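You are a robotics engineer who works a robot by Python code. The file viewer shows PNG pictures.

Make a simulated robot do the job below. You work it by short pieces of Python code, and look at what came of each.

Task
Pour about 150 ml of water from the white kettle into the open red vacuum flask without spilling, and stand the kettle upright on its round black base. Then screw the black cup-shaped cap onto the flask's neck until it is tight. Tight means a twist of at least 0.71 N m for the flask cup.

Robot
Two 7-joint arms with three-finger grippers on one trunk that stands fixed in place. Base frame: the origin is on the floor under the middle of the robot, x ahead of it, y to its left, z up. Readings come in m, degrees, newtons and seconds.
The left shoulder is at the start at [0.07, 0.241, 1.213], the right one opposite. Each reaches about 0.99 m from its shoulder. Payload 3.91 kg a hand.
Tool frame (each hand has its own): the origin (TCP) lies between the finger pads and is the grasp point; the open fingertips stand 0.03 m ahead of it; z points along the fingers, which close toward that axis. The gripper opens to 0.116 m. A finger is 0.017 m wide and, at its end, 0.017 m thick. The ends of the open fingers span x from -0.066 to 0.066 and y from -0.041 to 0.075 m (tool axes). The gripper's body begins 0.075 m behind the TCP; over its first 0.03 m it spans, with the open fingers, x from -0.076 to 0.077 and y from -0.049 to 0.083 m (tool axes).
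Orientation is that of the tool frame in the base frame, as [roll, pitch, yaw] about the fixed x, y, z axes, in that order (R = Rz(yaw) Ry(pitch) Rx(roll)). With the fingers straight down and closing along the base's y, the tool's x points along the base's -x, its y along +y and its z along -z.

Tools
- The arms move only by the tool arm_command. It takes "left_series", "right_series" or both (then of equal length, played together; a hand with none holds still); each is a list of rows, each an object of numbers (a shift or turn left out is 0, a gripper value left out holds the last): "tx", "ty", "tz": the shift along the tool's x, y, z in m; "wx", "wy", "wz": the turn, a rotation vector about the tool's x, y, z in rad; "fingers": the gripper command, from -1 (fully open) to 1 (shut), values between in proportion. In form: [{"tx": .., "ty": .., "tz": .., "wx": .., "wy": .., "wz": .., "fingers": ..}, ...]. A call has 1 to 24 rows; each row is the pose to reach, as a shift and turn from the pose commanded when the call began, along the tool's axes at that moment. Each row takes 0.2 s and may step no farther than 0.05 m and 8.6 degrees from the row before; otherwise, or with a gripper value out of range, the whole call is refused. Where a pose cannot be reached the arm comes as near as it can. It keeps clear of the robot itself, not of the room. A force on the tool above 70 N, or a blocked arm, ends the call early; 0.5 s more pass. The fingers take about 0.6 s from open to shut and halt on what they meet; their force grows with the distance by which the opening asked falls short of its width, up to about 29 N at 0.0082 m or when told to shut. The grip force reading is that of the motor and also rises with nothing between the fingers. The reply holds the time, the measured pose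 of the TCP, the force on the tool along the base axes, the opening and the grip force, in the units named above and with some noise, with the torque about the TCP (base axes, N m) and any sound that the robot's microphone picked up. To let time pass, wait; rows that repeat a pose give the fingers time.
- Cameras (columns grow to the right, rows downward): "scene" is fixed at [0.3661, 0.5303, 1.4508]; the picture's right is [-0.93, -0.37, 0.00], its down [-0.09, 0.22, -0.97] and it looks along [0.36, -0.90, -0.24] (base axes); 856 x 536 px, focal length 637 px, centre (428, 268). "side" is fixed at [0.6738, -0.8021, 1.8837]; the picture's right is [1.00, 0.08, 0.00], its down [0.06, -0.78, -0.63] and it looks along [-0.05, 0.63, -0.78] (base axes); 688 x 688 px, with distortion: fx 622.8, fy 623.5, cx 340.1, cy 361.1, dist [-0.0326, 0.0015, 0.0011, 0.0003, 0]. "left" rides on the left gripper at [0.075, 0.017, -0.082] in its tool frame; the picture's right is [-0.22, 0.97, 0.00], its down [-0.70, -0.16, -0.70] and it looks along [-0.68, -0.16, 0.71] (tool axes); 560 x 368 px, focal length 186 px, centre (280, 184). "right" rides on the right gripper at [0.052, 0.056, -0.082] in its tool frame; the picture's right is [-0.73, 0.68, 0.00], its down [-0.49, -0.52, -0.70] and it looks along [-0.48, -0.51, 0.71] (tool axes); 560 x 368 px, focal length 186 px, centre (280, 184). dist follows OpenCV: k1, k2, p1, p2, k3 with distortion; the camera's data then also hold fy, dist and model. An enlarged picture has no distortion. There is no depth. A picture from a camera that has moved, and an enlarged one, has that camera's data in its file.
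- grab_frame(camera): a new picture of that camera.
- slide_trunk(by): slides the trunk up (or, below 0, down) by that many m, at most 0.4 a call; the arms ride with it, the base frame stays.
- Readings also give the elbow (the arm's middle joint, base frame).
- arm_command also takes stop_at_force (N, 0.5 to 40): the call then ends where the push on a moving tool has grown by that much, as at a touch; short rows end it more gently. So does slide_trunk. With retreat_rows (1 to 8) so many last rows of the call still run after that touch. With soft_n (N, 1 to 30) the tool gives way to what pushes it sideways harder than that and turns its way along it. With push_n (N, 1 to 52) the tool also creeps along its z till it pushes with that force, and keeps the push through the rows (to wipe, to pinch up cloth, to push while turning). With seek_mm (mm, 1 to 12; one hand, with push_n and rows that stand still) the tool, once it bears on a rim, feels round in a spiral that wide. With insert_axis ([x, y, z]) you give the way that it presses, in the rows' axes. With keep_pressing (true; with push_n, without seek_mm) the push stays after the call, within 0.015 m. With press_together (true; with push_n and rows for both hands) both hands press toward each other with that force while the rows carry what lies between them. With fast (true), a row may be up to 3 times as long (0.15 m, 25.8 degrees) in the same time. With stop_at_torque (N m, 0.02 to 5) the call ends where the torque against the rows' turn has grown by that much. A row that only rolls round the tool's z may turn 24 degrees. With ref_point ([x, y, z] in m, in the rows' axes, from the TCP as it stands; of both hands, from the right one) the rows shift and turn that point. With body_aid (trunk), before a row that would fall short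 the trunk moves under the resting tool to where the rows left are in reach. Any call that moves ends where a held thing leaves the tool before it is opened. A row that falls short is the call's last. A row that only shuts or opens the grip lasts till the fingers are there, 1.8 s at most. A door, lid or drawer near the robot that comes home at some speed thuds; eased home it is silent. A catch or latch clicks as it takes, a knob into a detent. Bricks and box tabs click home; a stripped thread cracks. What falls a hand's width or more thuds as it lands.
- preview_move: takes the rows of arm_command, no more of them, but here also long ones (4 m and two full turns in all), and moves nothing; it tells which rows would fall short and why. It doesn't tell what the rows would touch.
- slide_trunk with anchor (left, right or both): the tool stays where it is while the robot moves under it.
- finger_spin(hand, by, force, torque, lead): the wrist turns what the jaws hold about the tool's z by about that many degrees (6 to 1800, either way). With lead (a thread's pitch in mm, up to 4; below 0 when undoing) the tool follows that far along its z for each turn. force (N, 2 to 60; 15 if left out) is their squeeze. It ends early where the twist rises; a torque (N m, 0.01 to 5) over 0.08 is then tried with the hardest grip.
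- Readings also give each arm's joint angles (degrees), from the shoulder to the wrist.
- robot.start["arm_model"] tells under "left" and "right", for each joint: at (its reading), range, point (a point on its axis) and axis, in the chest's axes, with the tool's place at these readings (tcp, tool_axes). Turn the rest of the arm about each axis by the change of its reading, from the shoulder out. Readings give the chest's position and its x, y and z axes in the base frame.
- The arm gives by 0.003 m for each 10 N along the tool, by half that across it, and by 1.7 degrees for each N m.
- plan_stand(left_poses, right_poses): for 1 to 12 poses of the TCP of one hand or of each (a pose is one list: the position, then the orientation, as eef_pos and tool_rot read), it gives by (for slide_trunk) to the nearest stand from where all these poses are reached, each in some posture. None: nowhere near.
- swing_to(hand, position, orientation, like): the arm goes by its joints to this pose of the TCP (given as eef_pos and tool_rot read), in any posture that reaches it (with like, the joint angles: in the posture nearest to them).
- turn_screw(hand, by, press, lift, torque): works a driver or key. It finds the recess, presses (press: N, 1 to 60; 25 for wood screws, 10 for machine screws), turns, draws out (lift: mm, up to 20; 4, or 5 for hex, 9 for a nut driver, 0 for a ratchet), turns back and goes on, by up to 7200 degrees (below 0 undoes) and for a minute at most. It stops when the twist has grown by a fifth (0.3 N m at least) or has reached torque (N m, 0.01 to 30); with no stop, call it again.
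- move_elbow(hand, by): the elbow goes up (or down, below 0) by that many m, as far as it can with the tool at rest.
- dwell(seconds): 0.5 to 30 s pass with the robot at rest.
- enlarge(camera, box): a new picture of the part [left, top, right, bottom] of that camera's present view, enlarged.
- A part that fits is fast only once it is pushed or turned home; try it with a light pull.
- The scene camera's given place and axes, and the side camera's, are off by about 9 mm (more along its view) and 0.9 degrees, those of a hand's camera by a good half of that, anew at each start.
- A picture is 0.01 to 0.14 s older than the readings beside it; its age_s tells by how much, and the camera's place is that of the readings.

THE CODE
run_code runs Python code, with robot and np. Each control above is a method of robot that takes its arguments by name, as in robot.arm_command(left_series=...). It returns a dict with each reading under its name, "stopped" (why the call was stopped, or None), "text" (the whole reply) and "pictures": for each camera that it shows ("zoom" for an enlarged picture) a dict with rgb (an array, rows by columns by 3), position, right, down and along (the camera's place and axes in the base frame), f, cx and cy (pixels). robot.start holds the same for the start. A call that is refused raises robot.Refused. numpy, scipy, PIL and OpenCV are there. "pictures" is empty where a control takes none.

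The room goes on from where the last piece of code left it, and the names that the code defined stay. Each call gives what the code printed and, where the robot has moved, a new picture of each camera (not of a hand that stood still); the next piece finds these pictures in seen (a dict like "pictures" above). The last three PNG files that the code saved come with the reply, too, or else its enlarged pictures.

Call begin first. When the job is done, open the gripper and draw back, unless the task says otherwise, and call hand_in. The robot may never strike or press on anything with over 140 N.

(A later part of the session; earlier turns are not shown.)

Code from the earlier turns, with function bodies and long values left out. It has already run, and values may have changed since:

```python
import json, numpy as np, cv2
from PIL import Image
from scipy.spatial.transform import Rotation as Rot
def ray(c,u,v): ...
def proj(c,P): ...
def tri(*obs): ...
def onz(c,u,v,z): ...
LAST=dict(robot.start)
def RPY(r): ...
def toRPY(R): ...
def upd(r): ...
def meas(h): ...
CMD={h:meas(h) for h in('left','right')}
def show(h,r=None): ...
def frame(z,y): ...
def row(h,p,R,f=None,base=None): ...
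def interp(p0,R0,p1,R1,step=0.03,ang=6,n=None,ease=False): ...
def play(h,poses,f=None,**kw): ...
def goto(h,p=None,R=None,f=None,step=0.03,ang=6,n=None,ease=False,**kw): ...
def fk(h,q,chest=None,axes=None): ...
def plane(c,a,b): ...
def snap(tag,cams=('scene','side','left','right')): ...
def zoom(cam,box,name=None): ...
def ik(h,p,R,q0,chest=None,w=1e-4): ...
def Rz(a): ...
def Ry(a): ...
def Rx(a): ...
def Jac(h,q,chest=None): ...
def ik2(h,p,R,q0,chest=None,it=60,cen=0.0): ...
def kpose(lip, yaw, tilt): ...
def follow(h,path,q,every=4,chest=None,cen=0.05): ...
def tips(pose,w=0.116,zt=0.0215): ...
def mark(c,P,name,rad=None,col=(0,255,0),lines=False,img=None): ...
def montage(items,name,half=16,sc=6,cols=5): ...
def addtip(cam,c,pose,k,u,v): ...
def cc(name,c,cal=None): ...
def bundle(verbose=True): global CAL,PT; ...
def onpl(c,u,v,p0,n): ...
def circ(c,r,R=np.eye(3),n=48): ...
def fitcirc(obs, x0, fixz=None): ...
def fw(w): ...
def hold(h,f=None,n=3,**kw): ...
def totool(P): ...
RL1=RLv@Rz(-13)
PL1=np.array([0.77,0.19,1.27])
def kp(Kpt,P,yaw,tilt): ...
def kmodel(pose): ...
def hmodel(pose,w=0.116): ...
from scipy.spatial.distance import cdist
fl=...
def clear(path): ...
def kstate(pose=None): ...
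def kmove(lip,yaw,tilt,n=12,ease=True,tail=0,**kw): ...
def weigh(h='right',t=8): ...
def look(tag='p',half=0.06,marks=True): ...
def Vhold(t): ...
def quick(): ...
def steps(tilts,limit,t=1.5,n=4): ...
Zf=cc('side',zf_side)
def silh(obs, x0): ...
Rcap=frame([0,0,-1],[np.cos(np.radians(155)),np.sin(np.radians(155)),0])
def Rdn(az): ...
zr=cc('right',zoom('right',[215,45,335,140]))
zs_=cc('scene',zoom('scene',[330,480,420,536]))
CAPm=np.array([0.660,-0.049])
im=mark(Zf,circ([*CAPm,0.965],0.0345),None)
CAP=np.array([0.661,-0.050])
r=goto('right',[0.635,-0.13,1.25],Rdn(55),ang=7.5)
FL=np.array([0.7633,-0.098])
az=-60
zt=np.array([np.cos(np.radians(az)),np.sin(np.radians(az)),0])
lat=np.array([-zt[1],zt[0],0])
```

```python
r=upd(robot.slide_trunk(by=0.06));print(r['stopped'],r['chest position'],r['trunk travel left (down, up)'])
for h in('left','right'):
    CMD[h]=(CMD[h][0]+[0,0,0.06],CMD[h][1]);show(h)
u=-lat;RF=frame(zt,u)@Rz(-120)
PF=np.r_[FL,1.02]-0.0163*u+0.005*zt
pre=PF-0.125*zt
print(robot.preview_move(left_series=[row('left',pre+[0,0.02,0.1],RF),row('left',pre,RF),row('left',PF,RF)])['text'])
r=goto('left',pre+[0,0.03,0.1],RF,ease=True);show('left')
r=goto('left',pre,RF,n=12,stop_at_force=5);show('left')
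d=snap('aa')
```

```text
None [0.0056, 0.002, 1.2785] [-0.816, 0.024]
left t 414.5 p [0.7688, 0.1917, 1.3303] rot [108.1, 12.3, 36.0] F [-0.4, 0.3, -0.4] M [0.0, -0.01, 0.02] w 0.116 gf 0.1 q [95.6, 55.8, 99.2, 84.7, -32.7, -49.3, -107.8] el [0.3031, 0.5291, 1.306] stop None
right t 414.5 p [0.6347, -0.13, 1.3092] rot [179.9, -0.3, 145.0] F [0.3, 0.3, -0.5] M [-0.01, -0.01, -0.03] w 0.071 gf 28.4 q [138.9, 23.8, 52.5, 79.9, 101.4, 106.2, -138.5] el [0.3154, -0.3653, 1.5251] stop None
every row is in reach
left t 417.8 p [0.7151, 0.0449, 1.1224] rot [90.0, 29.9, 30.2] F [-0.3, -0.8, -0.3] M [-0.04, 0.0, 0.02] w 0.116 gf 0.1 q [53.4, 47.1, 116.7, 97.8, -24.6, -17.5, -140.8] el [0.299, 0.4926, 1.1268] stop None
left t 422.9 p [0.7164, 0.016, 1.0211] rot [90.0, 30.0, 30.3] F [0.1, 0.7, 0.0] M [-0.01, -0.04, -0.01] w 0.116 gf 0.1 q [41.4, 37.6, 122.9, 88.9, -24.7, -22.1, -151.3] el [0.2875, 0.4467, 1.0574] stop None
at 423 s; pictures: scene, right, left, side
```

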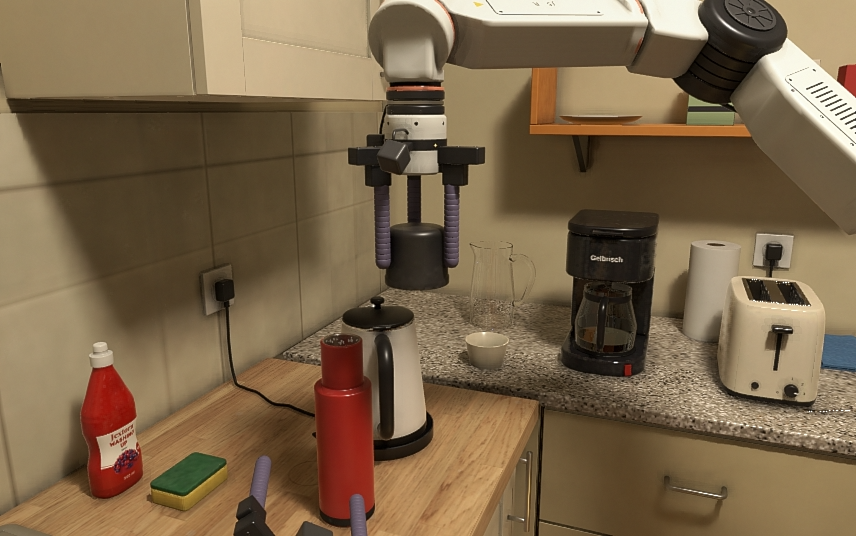

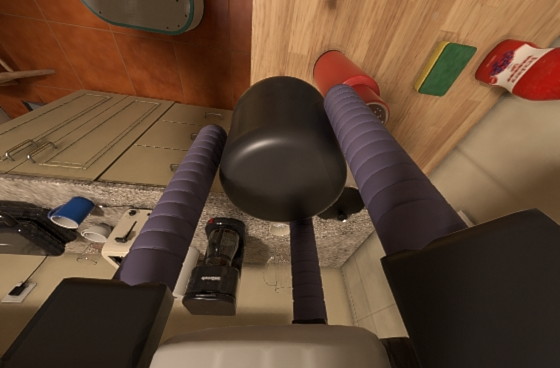

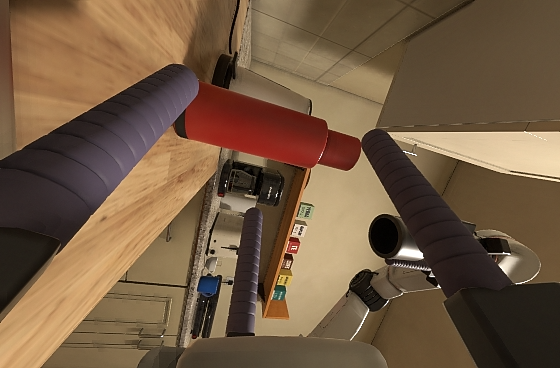

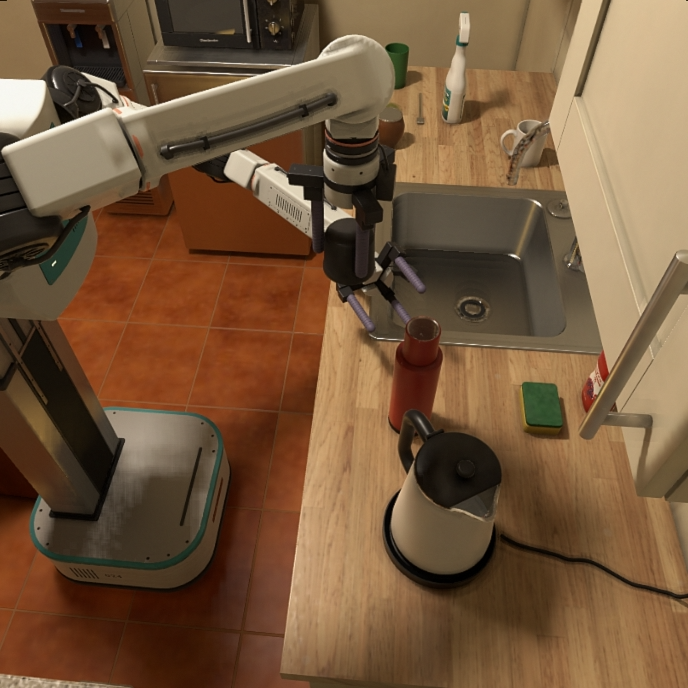

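```python
print(r['text'])
za=cc('side',zoom('side',[350,300,490,450],'za'));zb=cc('scene',zoom('scene',[270,320,420,536],'zb'))
zl=cc('left',zoom('left',[160,60,430,270]));Image.fromarray((255*(zl['rgb']/255.)**0.7).astype(np.uint8)).resize((1120,736),Image.BICUBIC).save('zl.png')
print(tri((cc('side',d['side']),423,329),(cc('scene',d['scene']),341,340)))
# nearest that the planned left-hand path came to the flask's old place
pp=interp(PL1+[0,0,0.06],RL1,pre+[0,0.03,0.1],RF,n=15)+interp(pre+[0,0.03,0.1],RF,pre,RF,n=8)
print('min planned gap',min(cdist(hmodel(w),fl).min() for w in pp))
```

```text
time_s: 422.9
left_eef_pos: [0.7164, 0.016, 1.0211]
left_tool_rot: [90.0, 30.0, 30.3]
left_contact_force: [0.1, 0.7, 0.0]
left_moment: [-0.01, -0.04, -0.01]
left_grip_width: 0.116
left_gripper_force: 0.1
left_joint angles: [41.4, 37.6, 122.9, 88.9, -24.7, -22.1, -151.3]
left_elbow: [0.2875, 0.4467, 1.0574]
right_eef_pos: [0.6353, -0.1312, 1.3108]
right_tool_rot: [179.9, -0.3, 145.0]
right_contact_force: [0.4, -0.5, -0.2]
right_moment: [0.02, 0.02, 0.0]
right_grip_width: 0.071
right_gripper_force: 27.9
right_joint angles: [139.0, 23.8, 52.4, 79.9, 101.4, 106.3, -138.6]
right_elbow: [0.3154, -0.3653, 1.5251]
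left joints allow a turn about the tool's z of: [50.0, -360.0]
trunk travel left (down, up): [-0.816, 0.024]
chest position: [0.0048, 0.0005, 1.2785]
chest axes: [[1.0, 0.0, -0.0044], [0.0, 1.0, -0.0003], [0.0044, 0.0003, 1.0]]
(array([ 0.7499, -0.1562,  1.1634]), array([0.0001, 0.0001]))
min planned gap 0.06527874594969056
at 424 s; pictures: za.png, zb.png, zl.png
```

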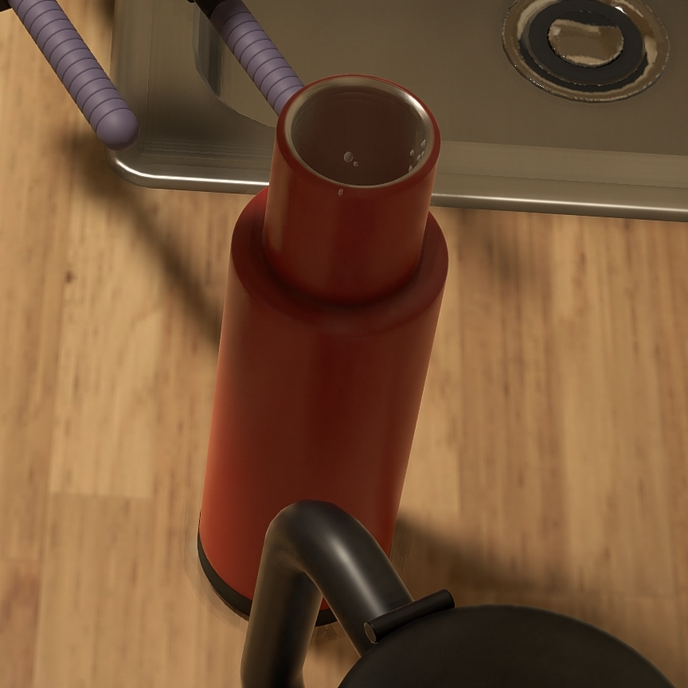

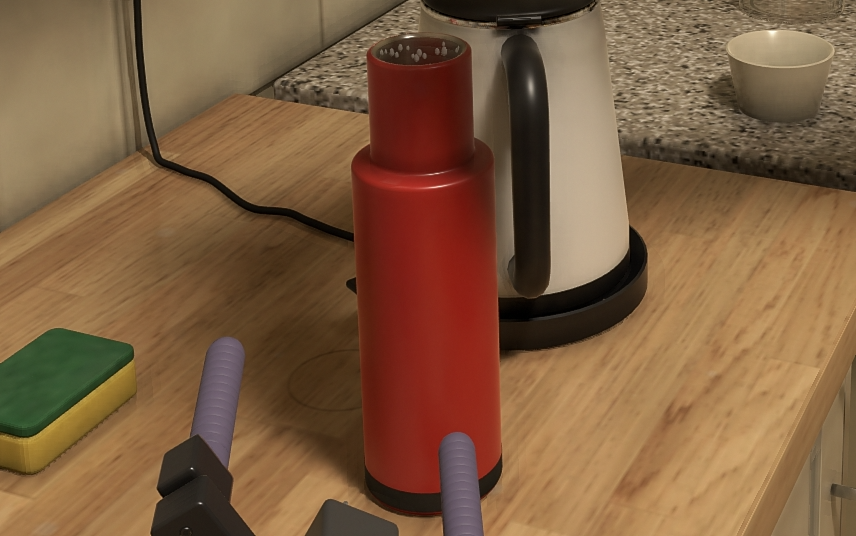

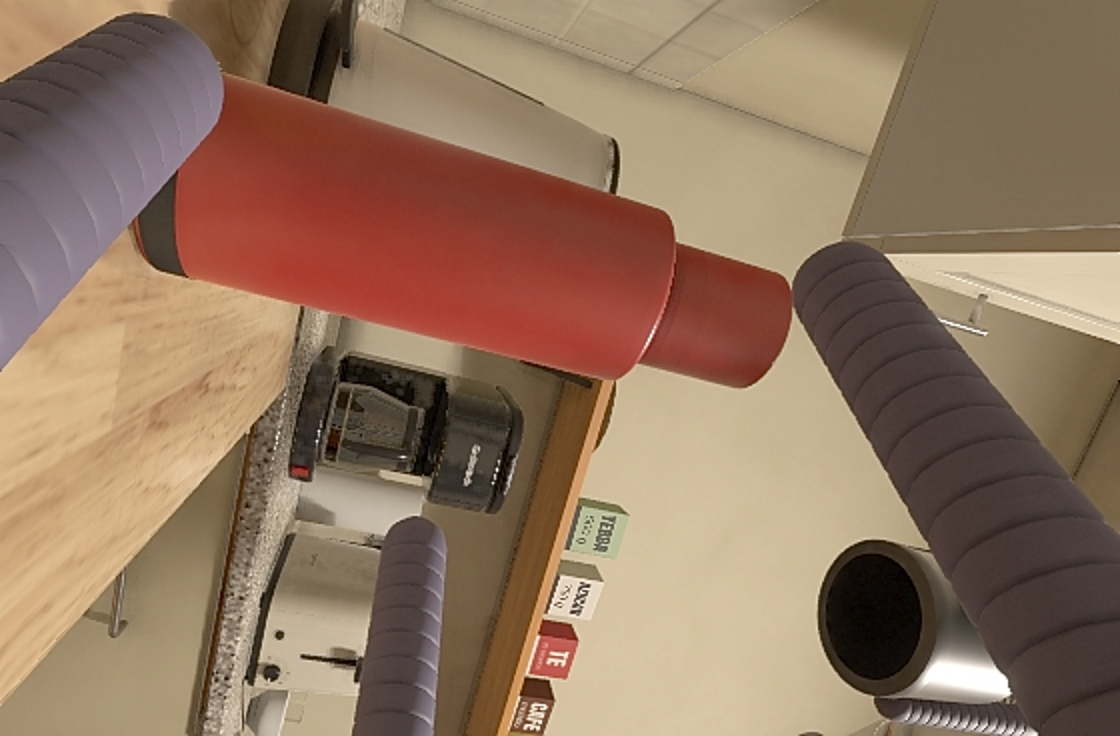

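```python
fb,rs=silh([(za,[(231,260),(202,500),(448,265),(404,500)]),(zb,[(353,200),(364,460),(495,180),(501,440)]),(zl,[(150,46),(325,103),(110,142),(300,186)])],[0.75,-0.156,0.038]);print(fb,rs)
FL2=fb[:2]
PF=np.r_[FL2,1.02]-0.0163*u+0.003*zt
r=goto('left',PF-0.085*zt,RF,n=10,stop_at_force=3);show('left')
d=snap('ab')
zl=cc('left',zoom('left',[130,40,430,260]))
p,R=meas('left')
im=mark(zl,np.vstack([circ([*FL2,z],0.038) for z in(0.925,1.02,1.10)]),None)
Image.fromarray(im).resize((1120,736),Image.BICUBIC).save('zl.png')
za=cc('side',zoom('side',[350,300,490,450]));mark(za,np.vstack([circ([*FL2,z],0.038) for z in(0.925,1.10)]+[tips((p,R))]),'za');
```

```text
[ 0.7506 -0.1584  0.0378] [-0.1  0.5 -0.9  1.1 -0.1  0.7  0.2  0.   0.6 -1.4  0.8 -1.4]
left t 428.7 p [0.7232, -0.0768, 1.0184] rot [90.0, 30.0, 30.3] F [0.3, 0.3, 0.2] M [-0.03, 0.01, -0.03] w 0.116 gf 0.1 q [45.7, 27.6, 117.4, 84.4, -29.5, -14.3, -152.2] el [0.3255, 0.3882, 1.0512] stop None
at 429 s; pictures: scene, left, side, zl.png, za.png
```

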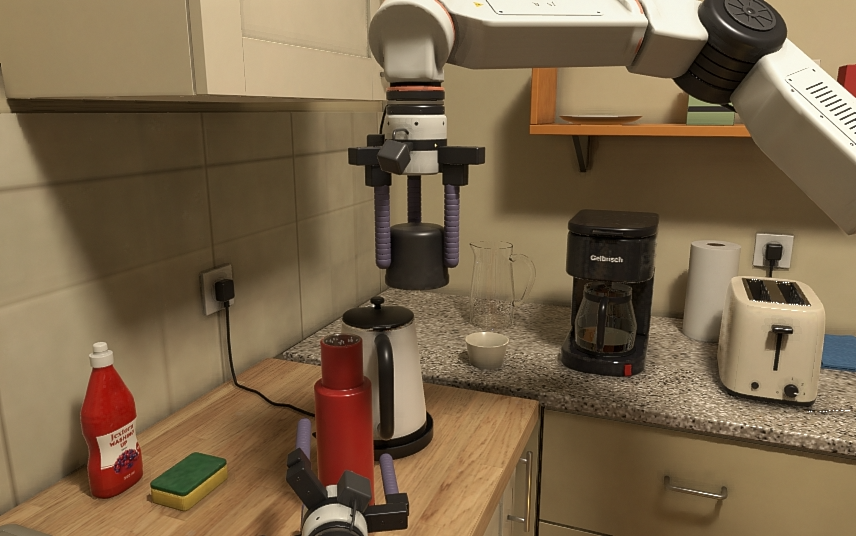

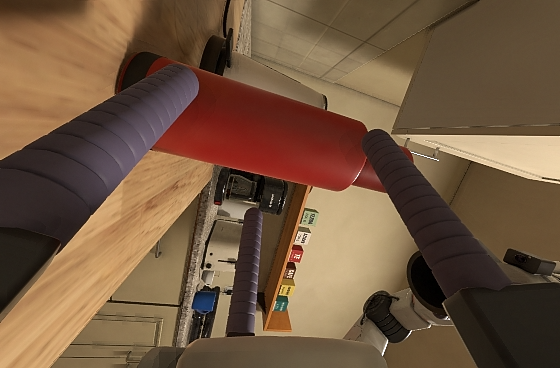

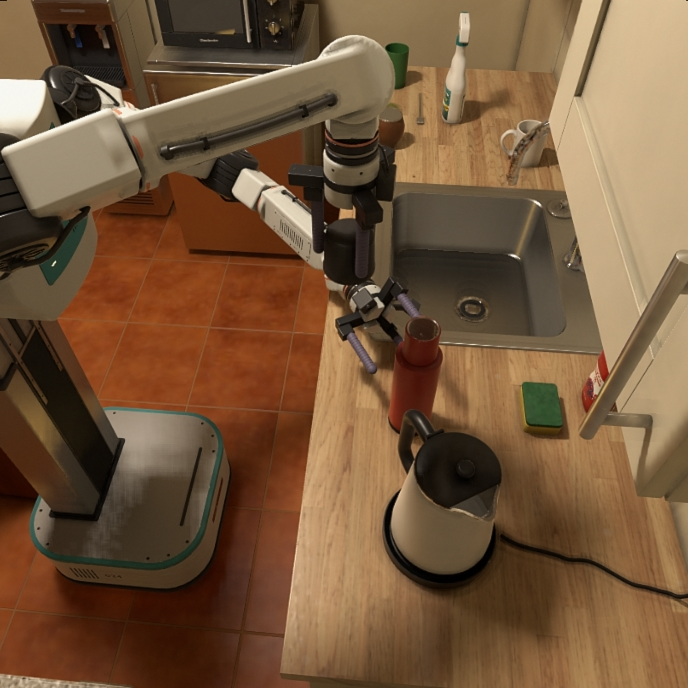

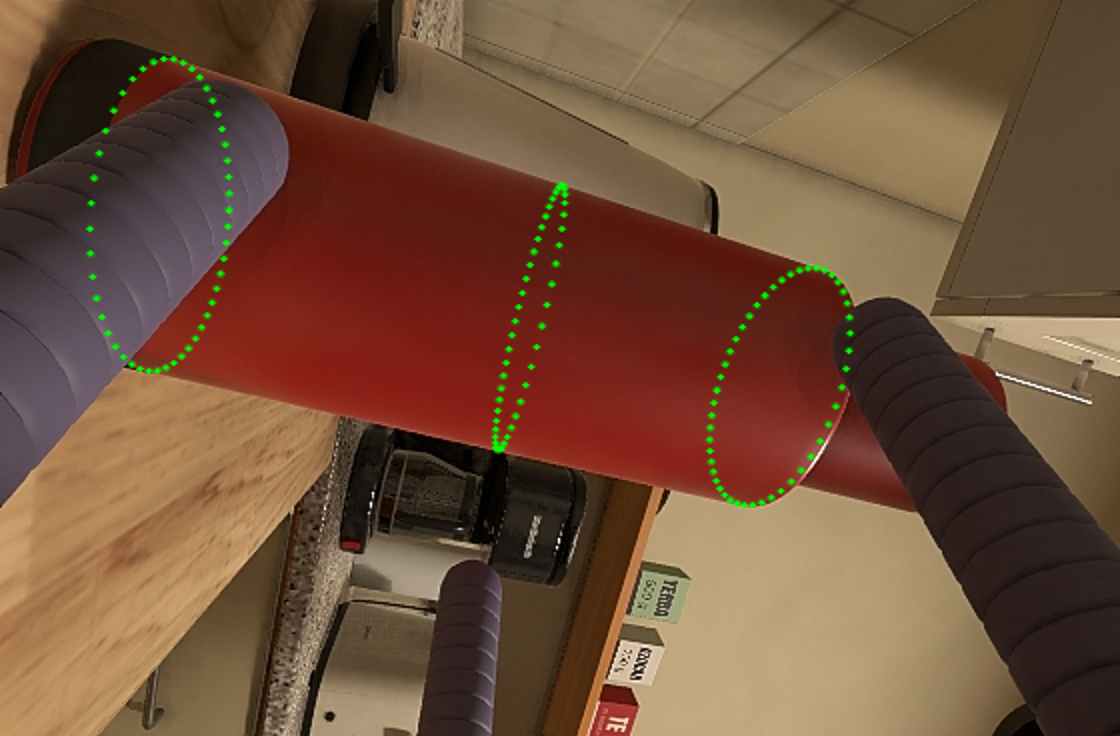

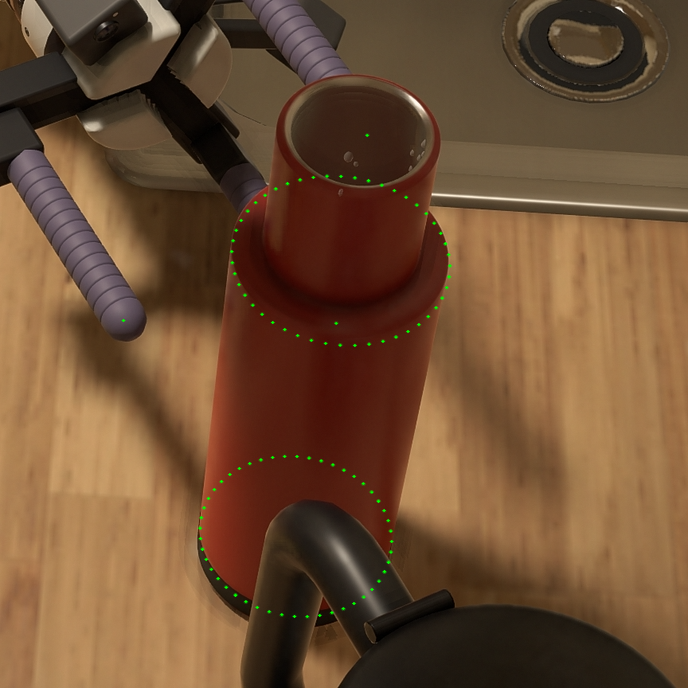

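```python
r=goto('left',PF-0.03*zt,RF,n=10,stop_at_force=2);show('left')
if not r['stopped']:
    r=goto('left',PF+0.004*zt,RF,n=8,stop_at_force=2);show('left')
d=snap('ac')
if not r['stopped']:
    r=goto('left',PF+0.004*zt+0.0008*u,RF,f=fw(0.106),n=3);show('left')
    r=hold('left',fw(0.09),4);show('left');print(r['left_mean force'])
d=snap('ad')
```

```text
left t 431.8 p [0.7508, -0.1257, 1.0205] rot [90.0, 30.0, 30.3] F [-0.5, 0.3, 0.5] M [-0.04, 0.02, -0.01] w 0.116 gf 0.1 q [48.8, 19.4, 116.6, 75.2, -30.1, -15.0, -152.4] el [0.3494, 0.3395, 1.0526] stop None
left t 433.8 p [0.7682, -0.1549, 1.0203] rot [90.0, 30.0, 30.2] F [-0.6, -0.4, 0.3] M [0.0, 0.01, 0.03] w 0.116 gf 0.0 q [50.3, 13.9, 117.1, 68.5, -30.2, -16.5, -153.1] el [0.3626, 0.3003, 1.0571] stop None
left t 435.0 p [0.7676, -0.1548, 1.0213] rot [90.2, 29.8, 30.2] F [0.2, 0.5, 0.8] M [0.03, 0.0, 0.02] w 0.106 gf 0.6 q [50.3, 14.2, 116.9, 68.9, -30.2, -16.2, -152.9] el [0.3604, 0.3047, 1.0569] stop None
left t 436.6 p [0.7675, -0.1548, 1.021] rot [90.2, 29.7, 30.1] F [0.2, -0.1, 1.2] M [0.03, -0.11, -0.04] w 0.104 gf 28.9 q [50.3, 14.2, 116.9, 68.8, -30.3, -16.3, -153.0] el [0.3604, 0.3047, 1.0569] stop None
[-0.04, -0.07, -0.02]
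at 437 s; pictures: scene, left, side
```

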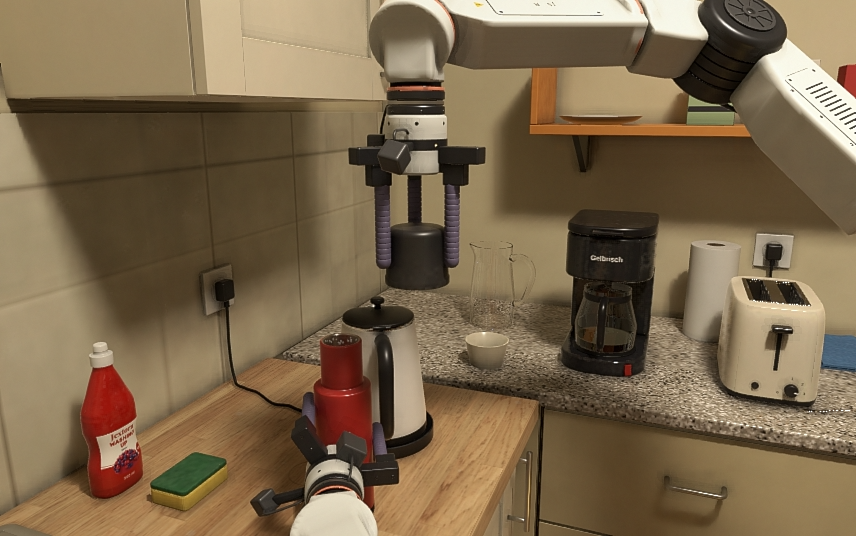

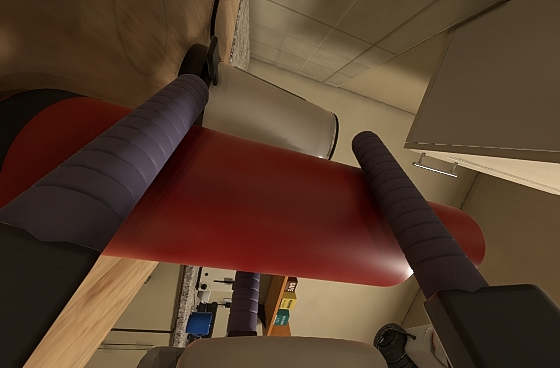

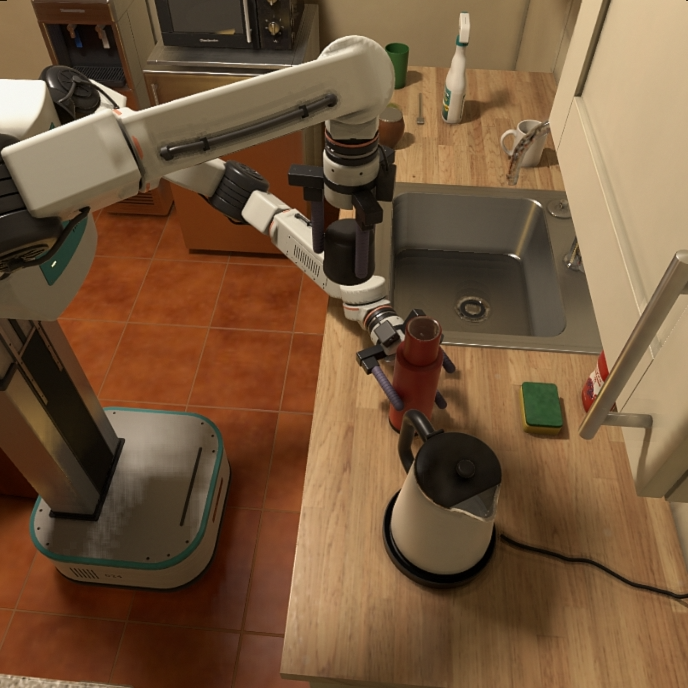

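```python
hold('left',1,2)
pL,RL=CMD['left'];sh=np.r_[FL-FL2,0]
r=goto('left',pL+[0,0,0.007],RL,n=4);show('left')
r=goto('left',pL+sh+[0,0,0.007],RL,n=12,ease=True);show('left')
print('flask weight',weigh('left',6))
r=goto('left',pL+sh+[0,0,0.001],RL,n=5,stop_at_force=4);show('left')
for i in range(5):
    f=weigh('left',1);print(f,LAST['left_eef_pos'])
    if f[2]>-1.0:break
    r=goto('left',CMD['left'][0]-[0,0,0.0007],RL,n=2)
d=snap('ae')
za=cc('side',zoom('side',[375,270,491,386],'za'));zb=cc('scene',zoom('scene',[240,330,383,420],'zb'))
zl=cc('left',zoom('left',[400,180,520,300],'zl'))
```

```text
left t 438.5 p [0.7672, -0.1545, 1.0277] rot [90.2, 29.7, 30.2] F [0.1, -0.1, -4.6] M [0.1, -0.05, 0.0] w 0.104 gf 28.9 q [51.1, 14.7, 116.1, 69.9, -30.4, -15.3, -152.2] el [0.3652, 0.306, 1.0627] stop None
left t 441.2 p [0.7806, -0.0937, 1.0277] rot [90.2, 29.7, 30.2] F [0.0, -1.1, -4.5] M [0.0, -0.07, 0.01] w 0.104 gf 28.6 q [50.4, 20.2, 118.6, 71.0, -28.0, -20.9, -150.6] el [0.356, 0.3433, 1.064] stop None
flask weight [-0.07  0.   -4.92]
left t 448.6 p [0.7804, -0.0941, 1.0209] rot [90.1, 29.8, 30.1] F [-0.9, 0.1, -4.9] M [0.03, -0.08, 0.03] w 0.104 gf 29.1 q [49.7, 19.6, 119.2, 70.1, -27.9, -21.8, -151.4] el [0.3562, 0.3406, 1.0605] stop None
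[-0.08  0.07 -4.73] [0.7806, -0.0938, 1.0209]
[ 0.05  0.06 -4.88] [0.78, -0.0939, 1.0205]
[-0.1  -0.25 -4.22] [0.7795, -0.0934, 1.0202]
[ 0.66 -0.2   0.2 ] [0.7791, -0.0948, 1.0195]
at 454 s; pictures: scene, left, side, za.png, zb.png, zl.png
```

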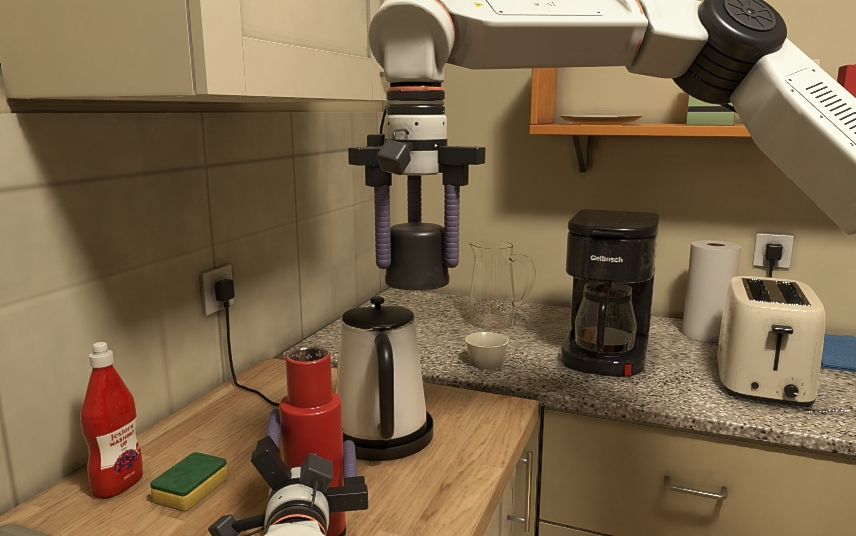

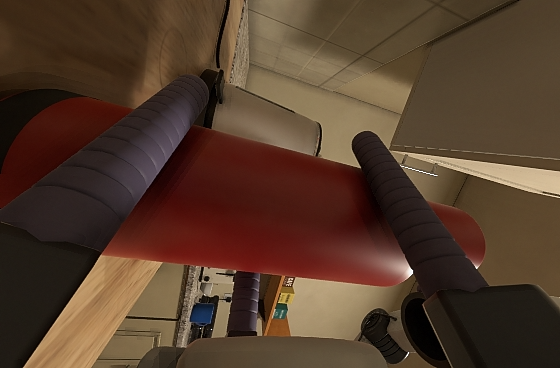

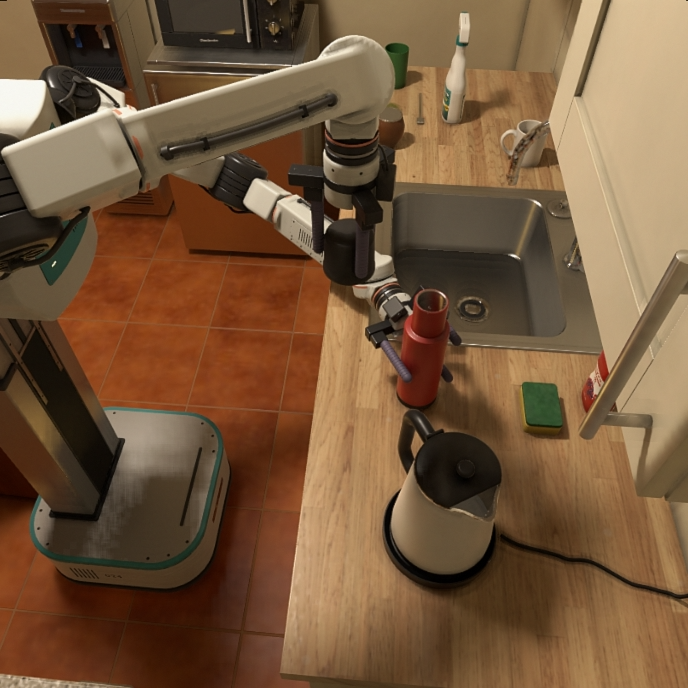

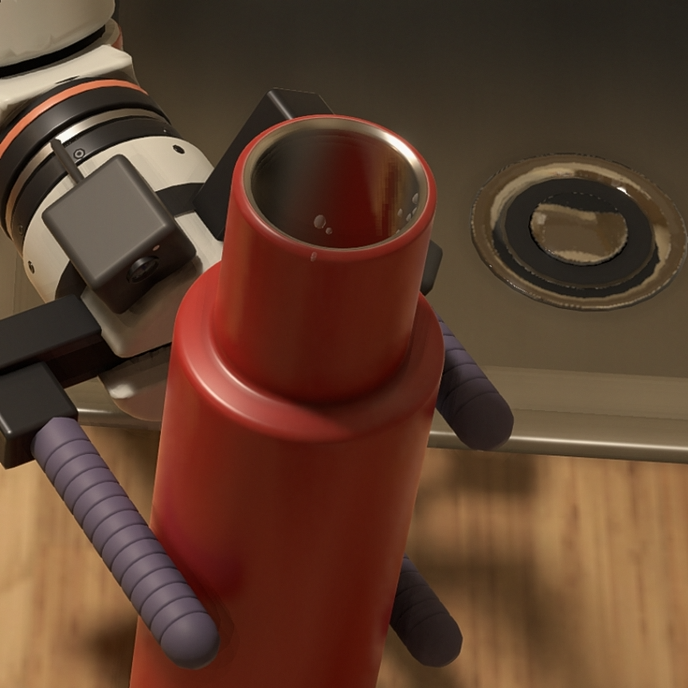

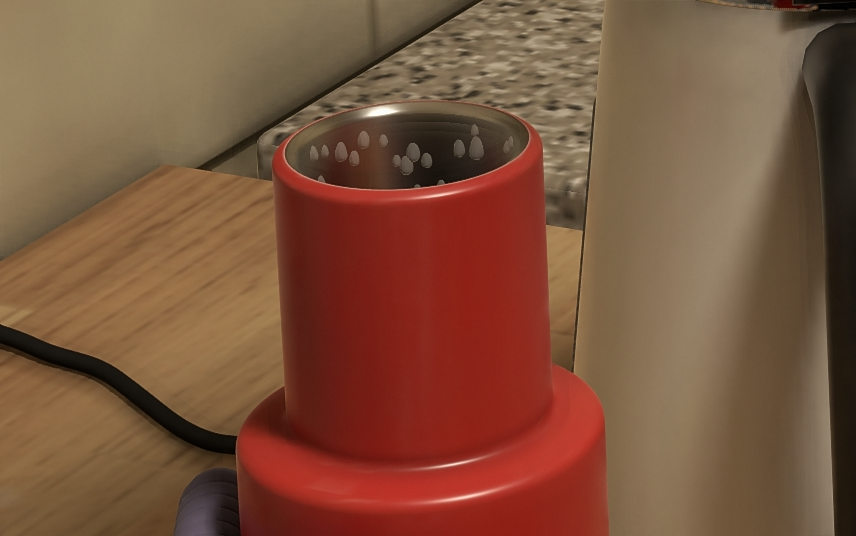

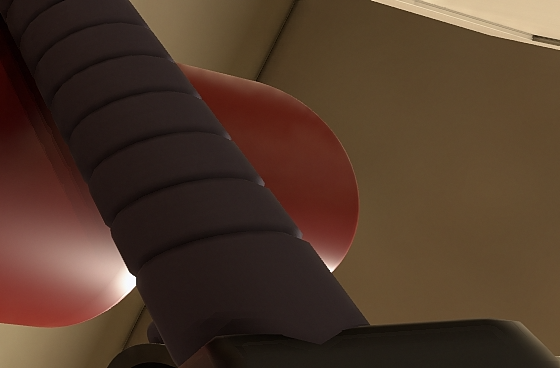

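```python
mt,e=tri((za,334,183),(zb,407,145));print(mt,e)
nk,rs=silh([(za,[(231,205),(213,310),(436,215),(416,330)]),(zb,[(273,175),(286,410),(543,160),(553,390)])],[0.763,-0.097,0.027]);print(nk,rs)
MO=np.array([0.7625,-0.098,1.164])
print(robot.preview_move(right_series=[row('right',MO+[0,0,0.09],Rdn(55)),row('right',MO+[0,0,0.0],Rdn(55)),row('right',MO,Rdn(-80)),row('right',MO,Rdn(-215))])['text'])
r=goto('right',MO+[0,0,0.10],Rdn(55),n=14,ease=True);show('right')
r=goto('right',MO+[0,0,0.066],Rdn(55),n=8,stop_at_force=2);show('right');show('left')
d=snap('af')
za=cc('side',zoom('side',[375,235,491,351]));zb=cc('scene',zoom('scene',[220,280,400,410]))
zl=cc('left',zoom('left',[440,170,560,330]))
p,R=meas('right')
for z,n in((za,'za'),(zb,'zb'),(zl,'zl')):
    im=mark(z,circ(p+R@[0,0,0.053],0.0375,R),None);mark(z,circ(MO-[0,0,0.003],0.0273),n,col=(255,255,0),img=im)
```

```text
[ 0.7628 -0.0961  1.1642] [0.0004 0.0004]
[ 0.7637 -0.0984  0.0275] [-0.3  0.6 -0.3  0.5 -0.2 -0.  -0.2 -0.1]
right hand would fall short: row 4 (row 4: joint 7 at its end (1 is at the shoulder); short by 0.001 m and 62.0 degrees; another posture of the arm reaches the last pose; with body_aid the robot looks for a place from which the rows are in reach)
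right t 457.2 p [0.7624, -0.0993, 1.2656] rot [179.6, -0.2, 145.0] F [0.1, -0.6, -1.5] M [0.02, 0.02, 0.01] w 0.071 gf 27.5 q [121.5, 5.9, 50.4, 42.9, 99.9, 112.1, -155.0] el [0.3964, -0.2522, 1.4554] stop None
right t 459.3 p [0.7619, -0.0981, 1.2326] rot [179.6, -0.2, 145.0] F [0.6, 0.2, 0.0] M [-0.02, -0.02, -0.03] w 0.071 gf 28.5 q [120.0, 8.0, 51.7, 47.7, 99.9, 106.9, -150.3] el [0.4031, -0.2672, 1.4487] stop None
left t 459.3 p [0.7789, -0.0945, 1.0195] rot [90.3, 29.8, 30.2] F [0.1, -0.8, 1.4] M [0.1, -0.07, 0.0] w 0.104 gf 28.7 q [49.6, 19.7, 119.1, 70.3, -28.0, -21.5, -151.5] el [0.3528, 0.3394, 1.0606] stop None
at 459 s; pictures: scene, right, side, za.png, zb.png, zl.png
```

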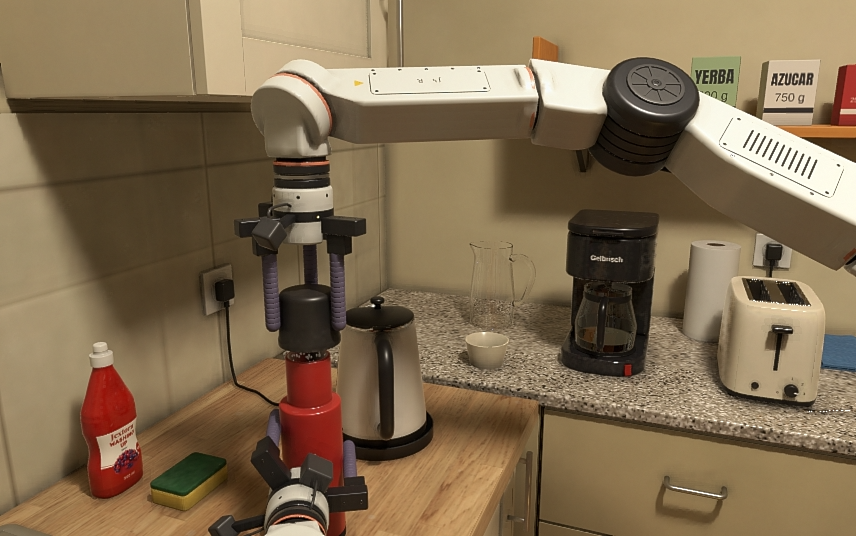

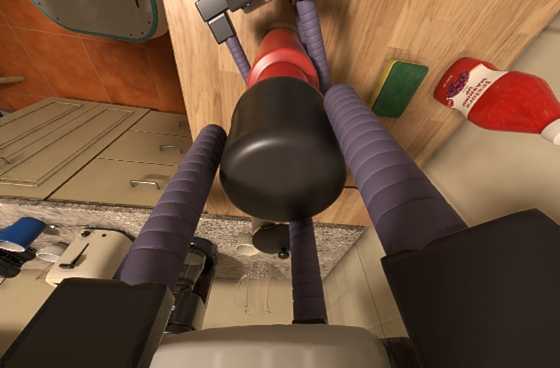

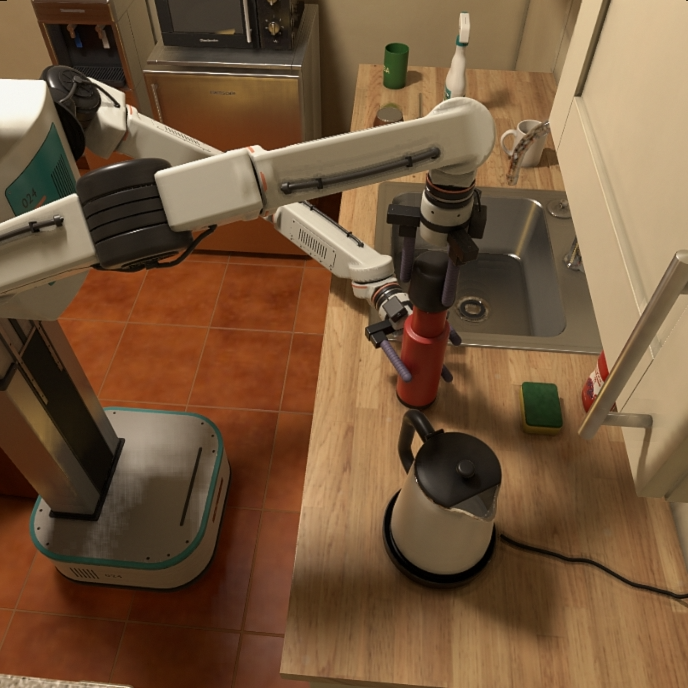

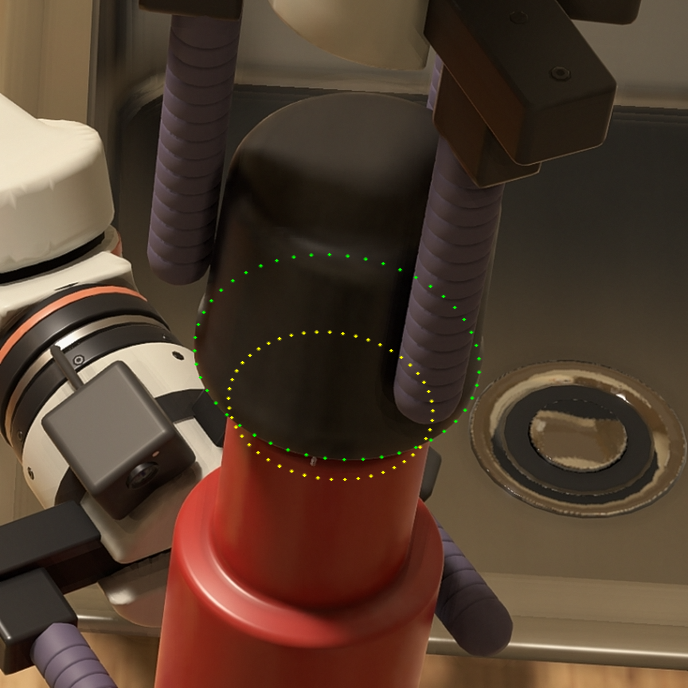

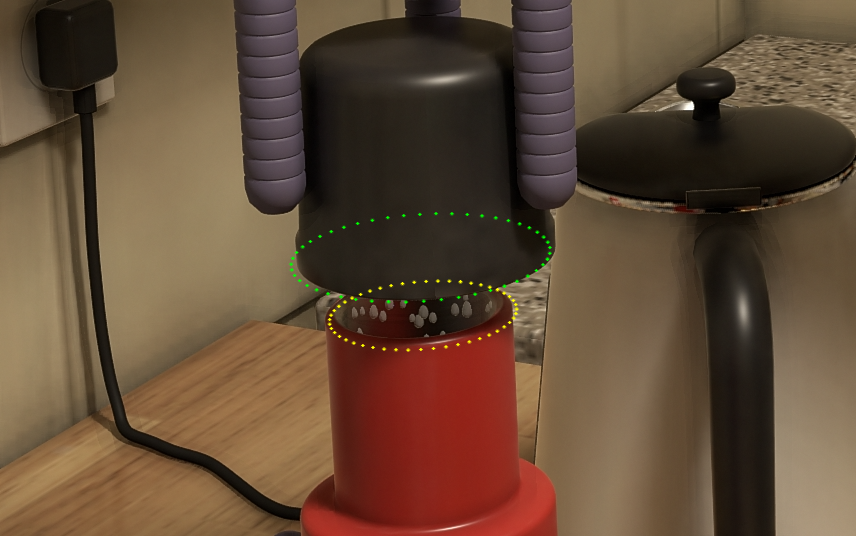

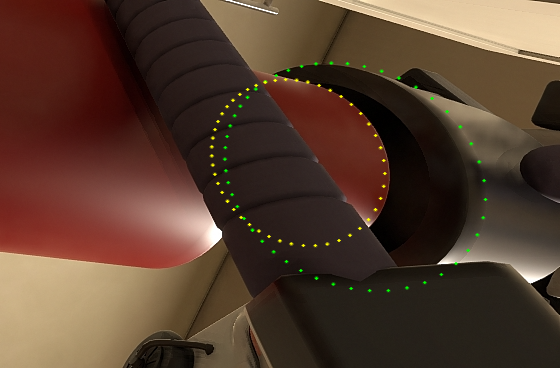

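```python
zr1=cc('right',zoom('right',[210,20,360,170]));P1=meas('right')
r=goto('right',None,Rdn(-35),ang=7.5);show('right')
zr2=cc('right',zoom('right',[210,20,360,170]));P2=meas('right')
for z,n in((zr1,'zr1'),(zr2,'zr2')):
    Image.fromarray((255*(z['rgb']/255.)**0.7).astype(np.uint8)).resize((1120,736),Image.BICUBIC).save(n+'.png')
zb=cc('scene',zoom('scene',[220,280,400,410],'zb'))
```

```text
right t 462.6 p [0.7612, -0.0985, 1.2316] rot [-179.7, -0.3, 55.2] F [-0.4, -0.3, 0.6] M [0.02, -0.01, 0.04] w 0.071 gf 28.1 q [121.3, 6.8, 47.9, 47.5, 104.3, 105.7, -61.1] el [0.3971, -0.2631, 1.4531] stop None
at 463 s; pictures: scene, right, side, zr1.png, zr2.png, zb.png
```

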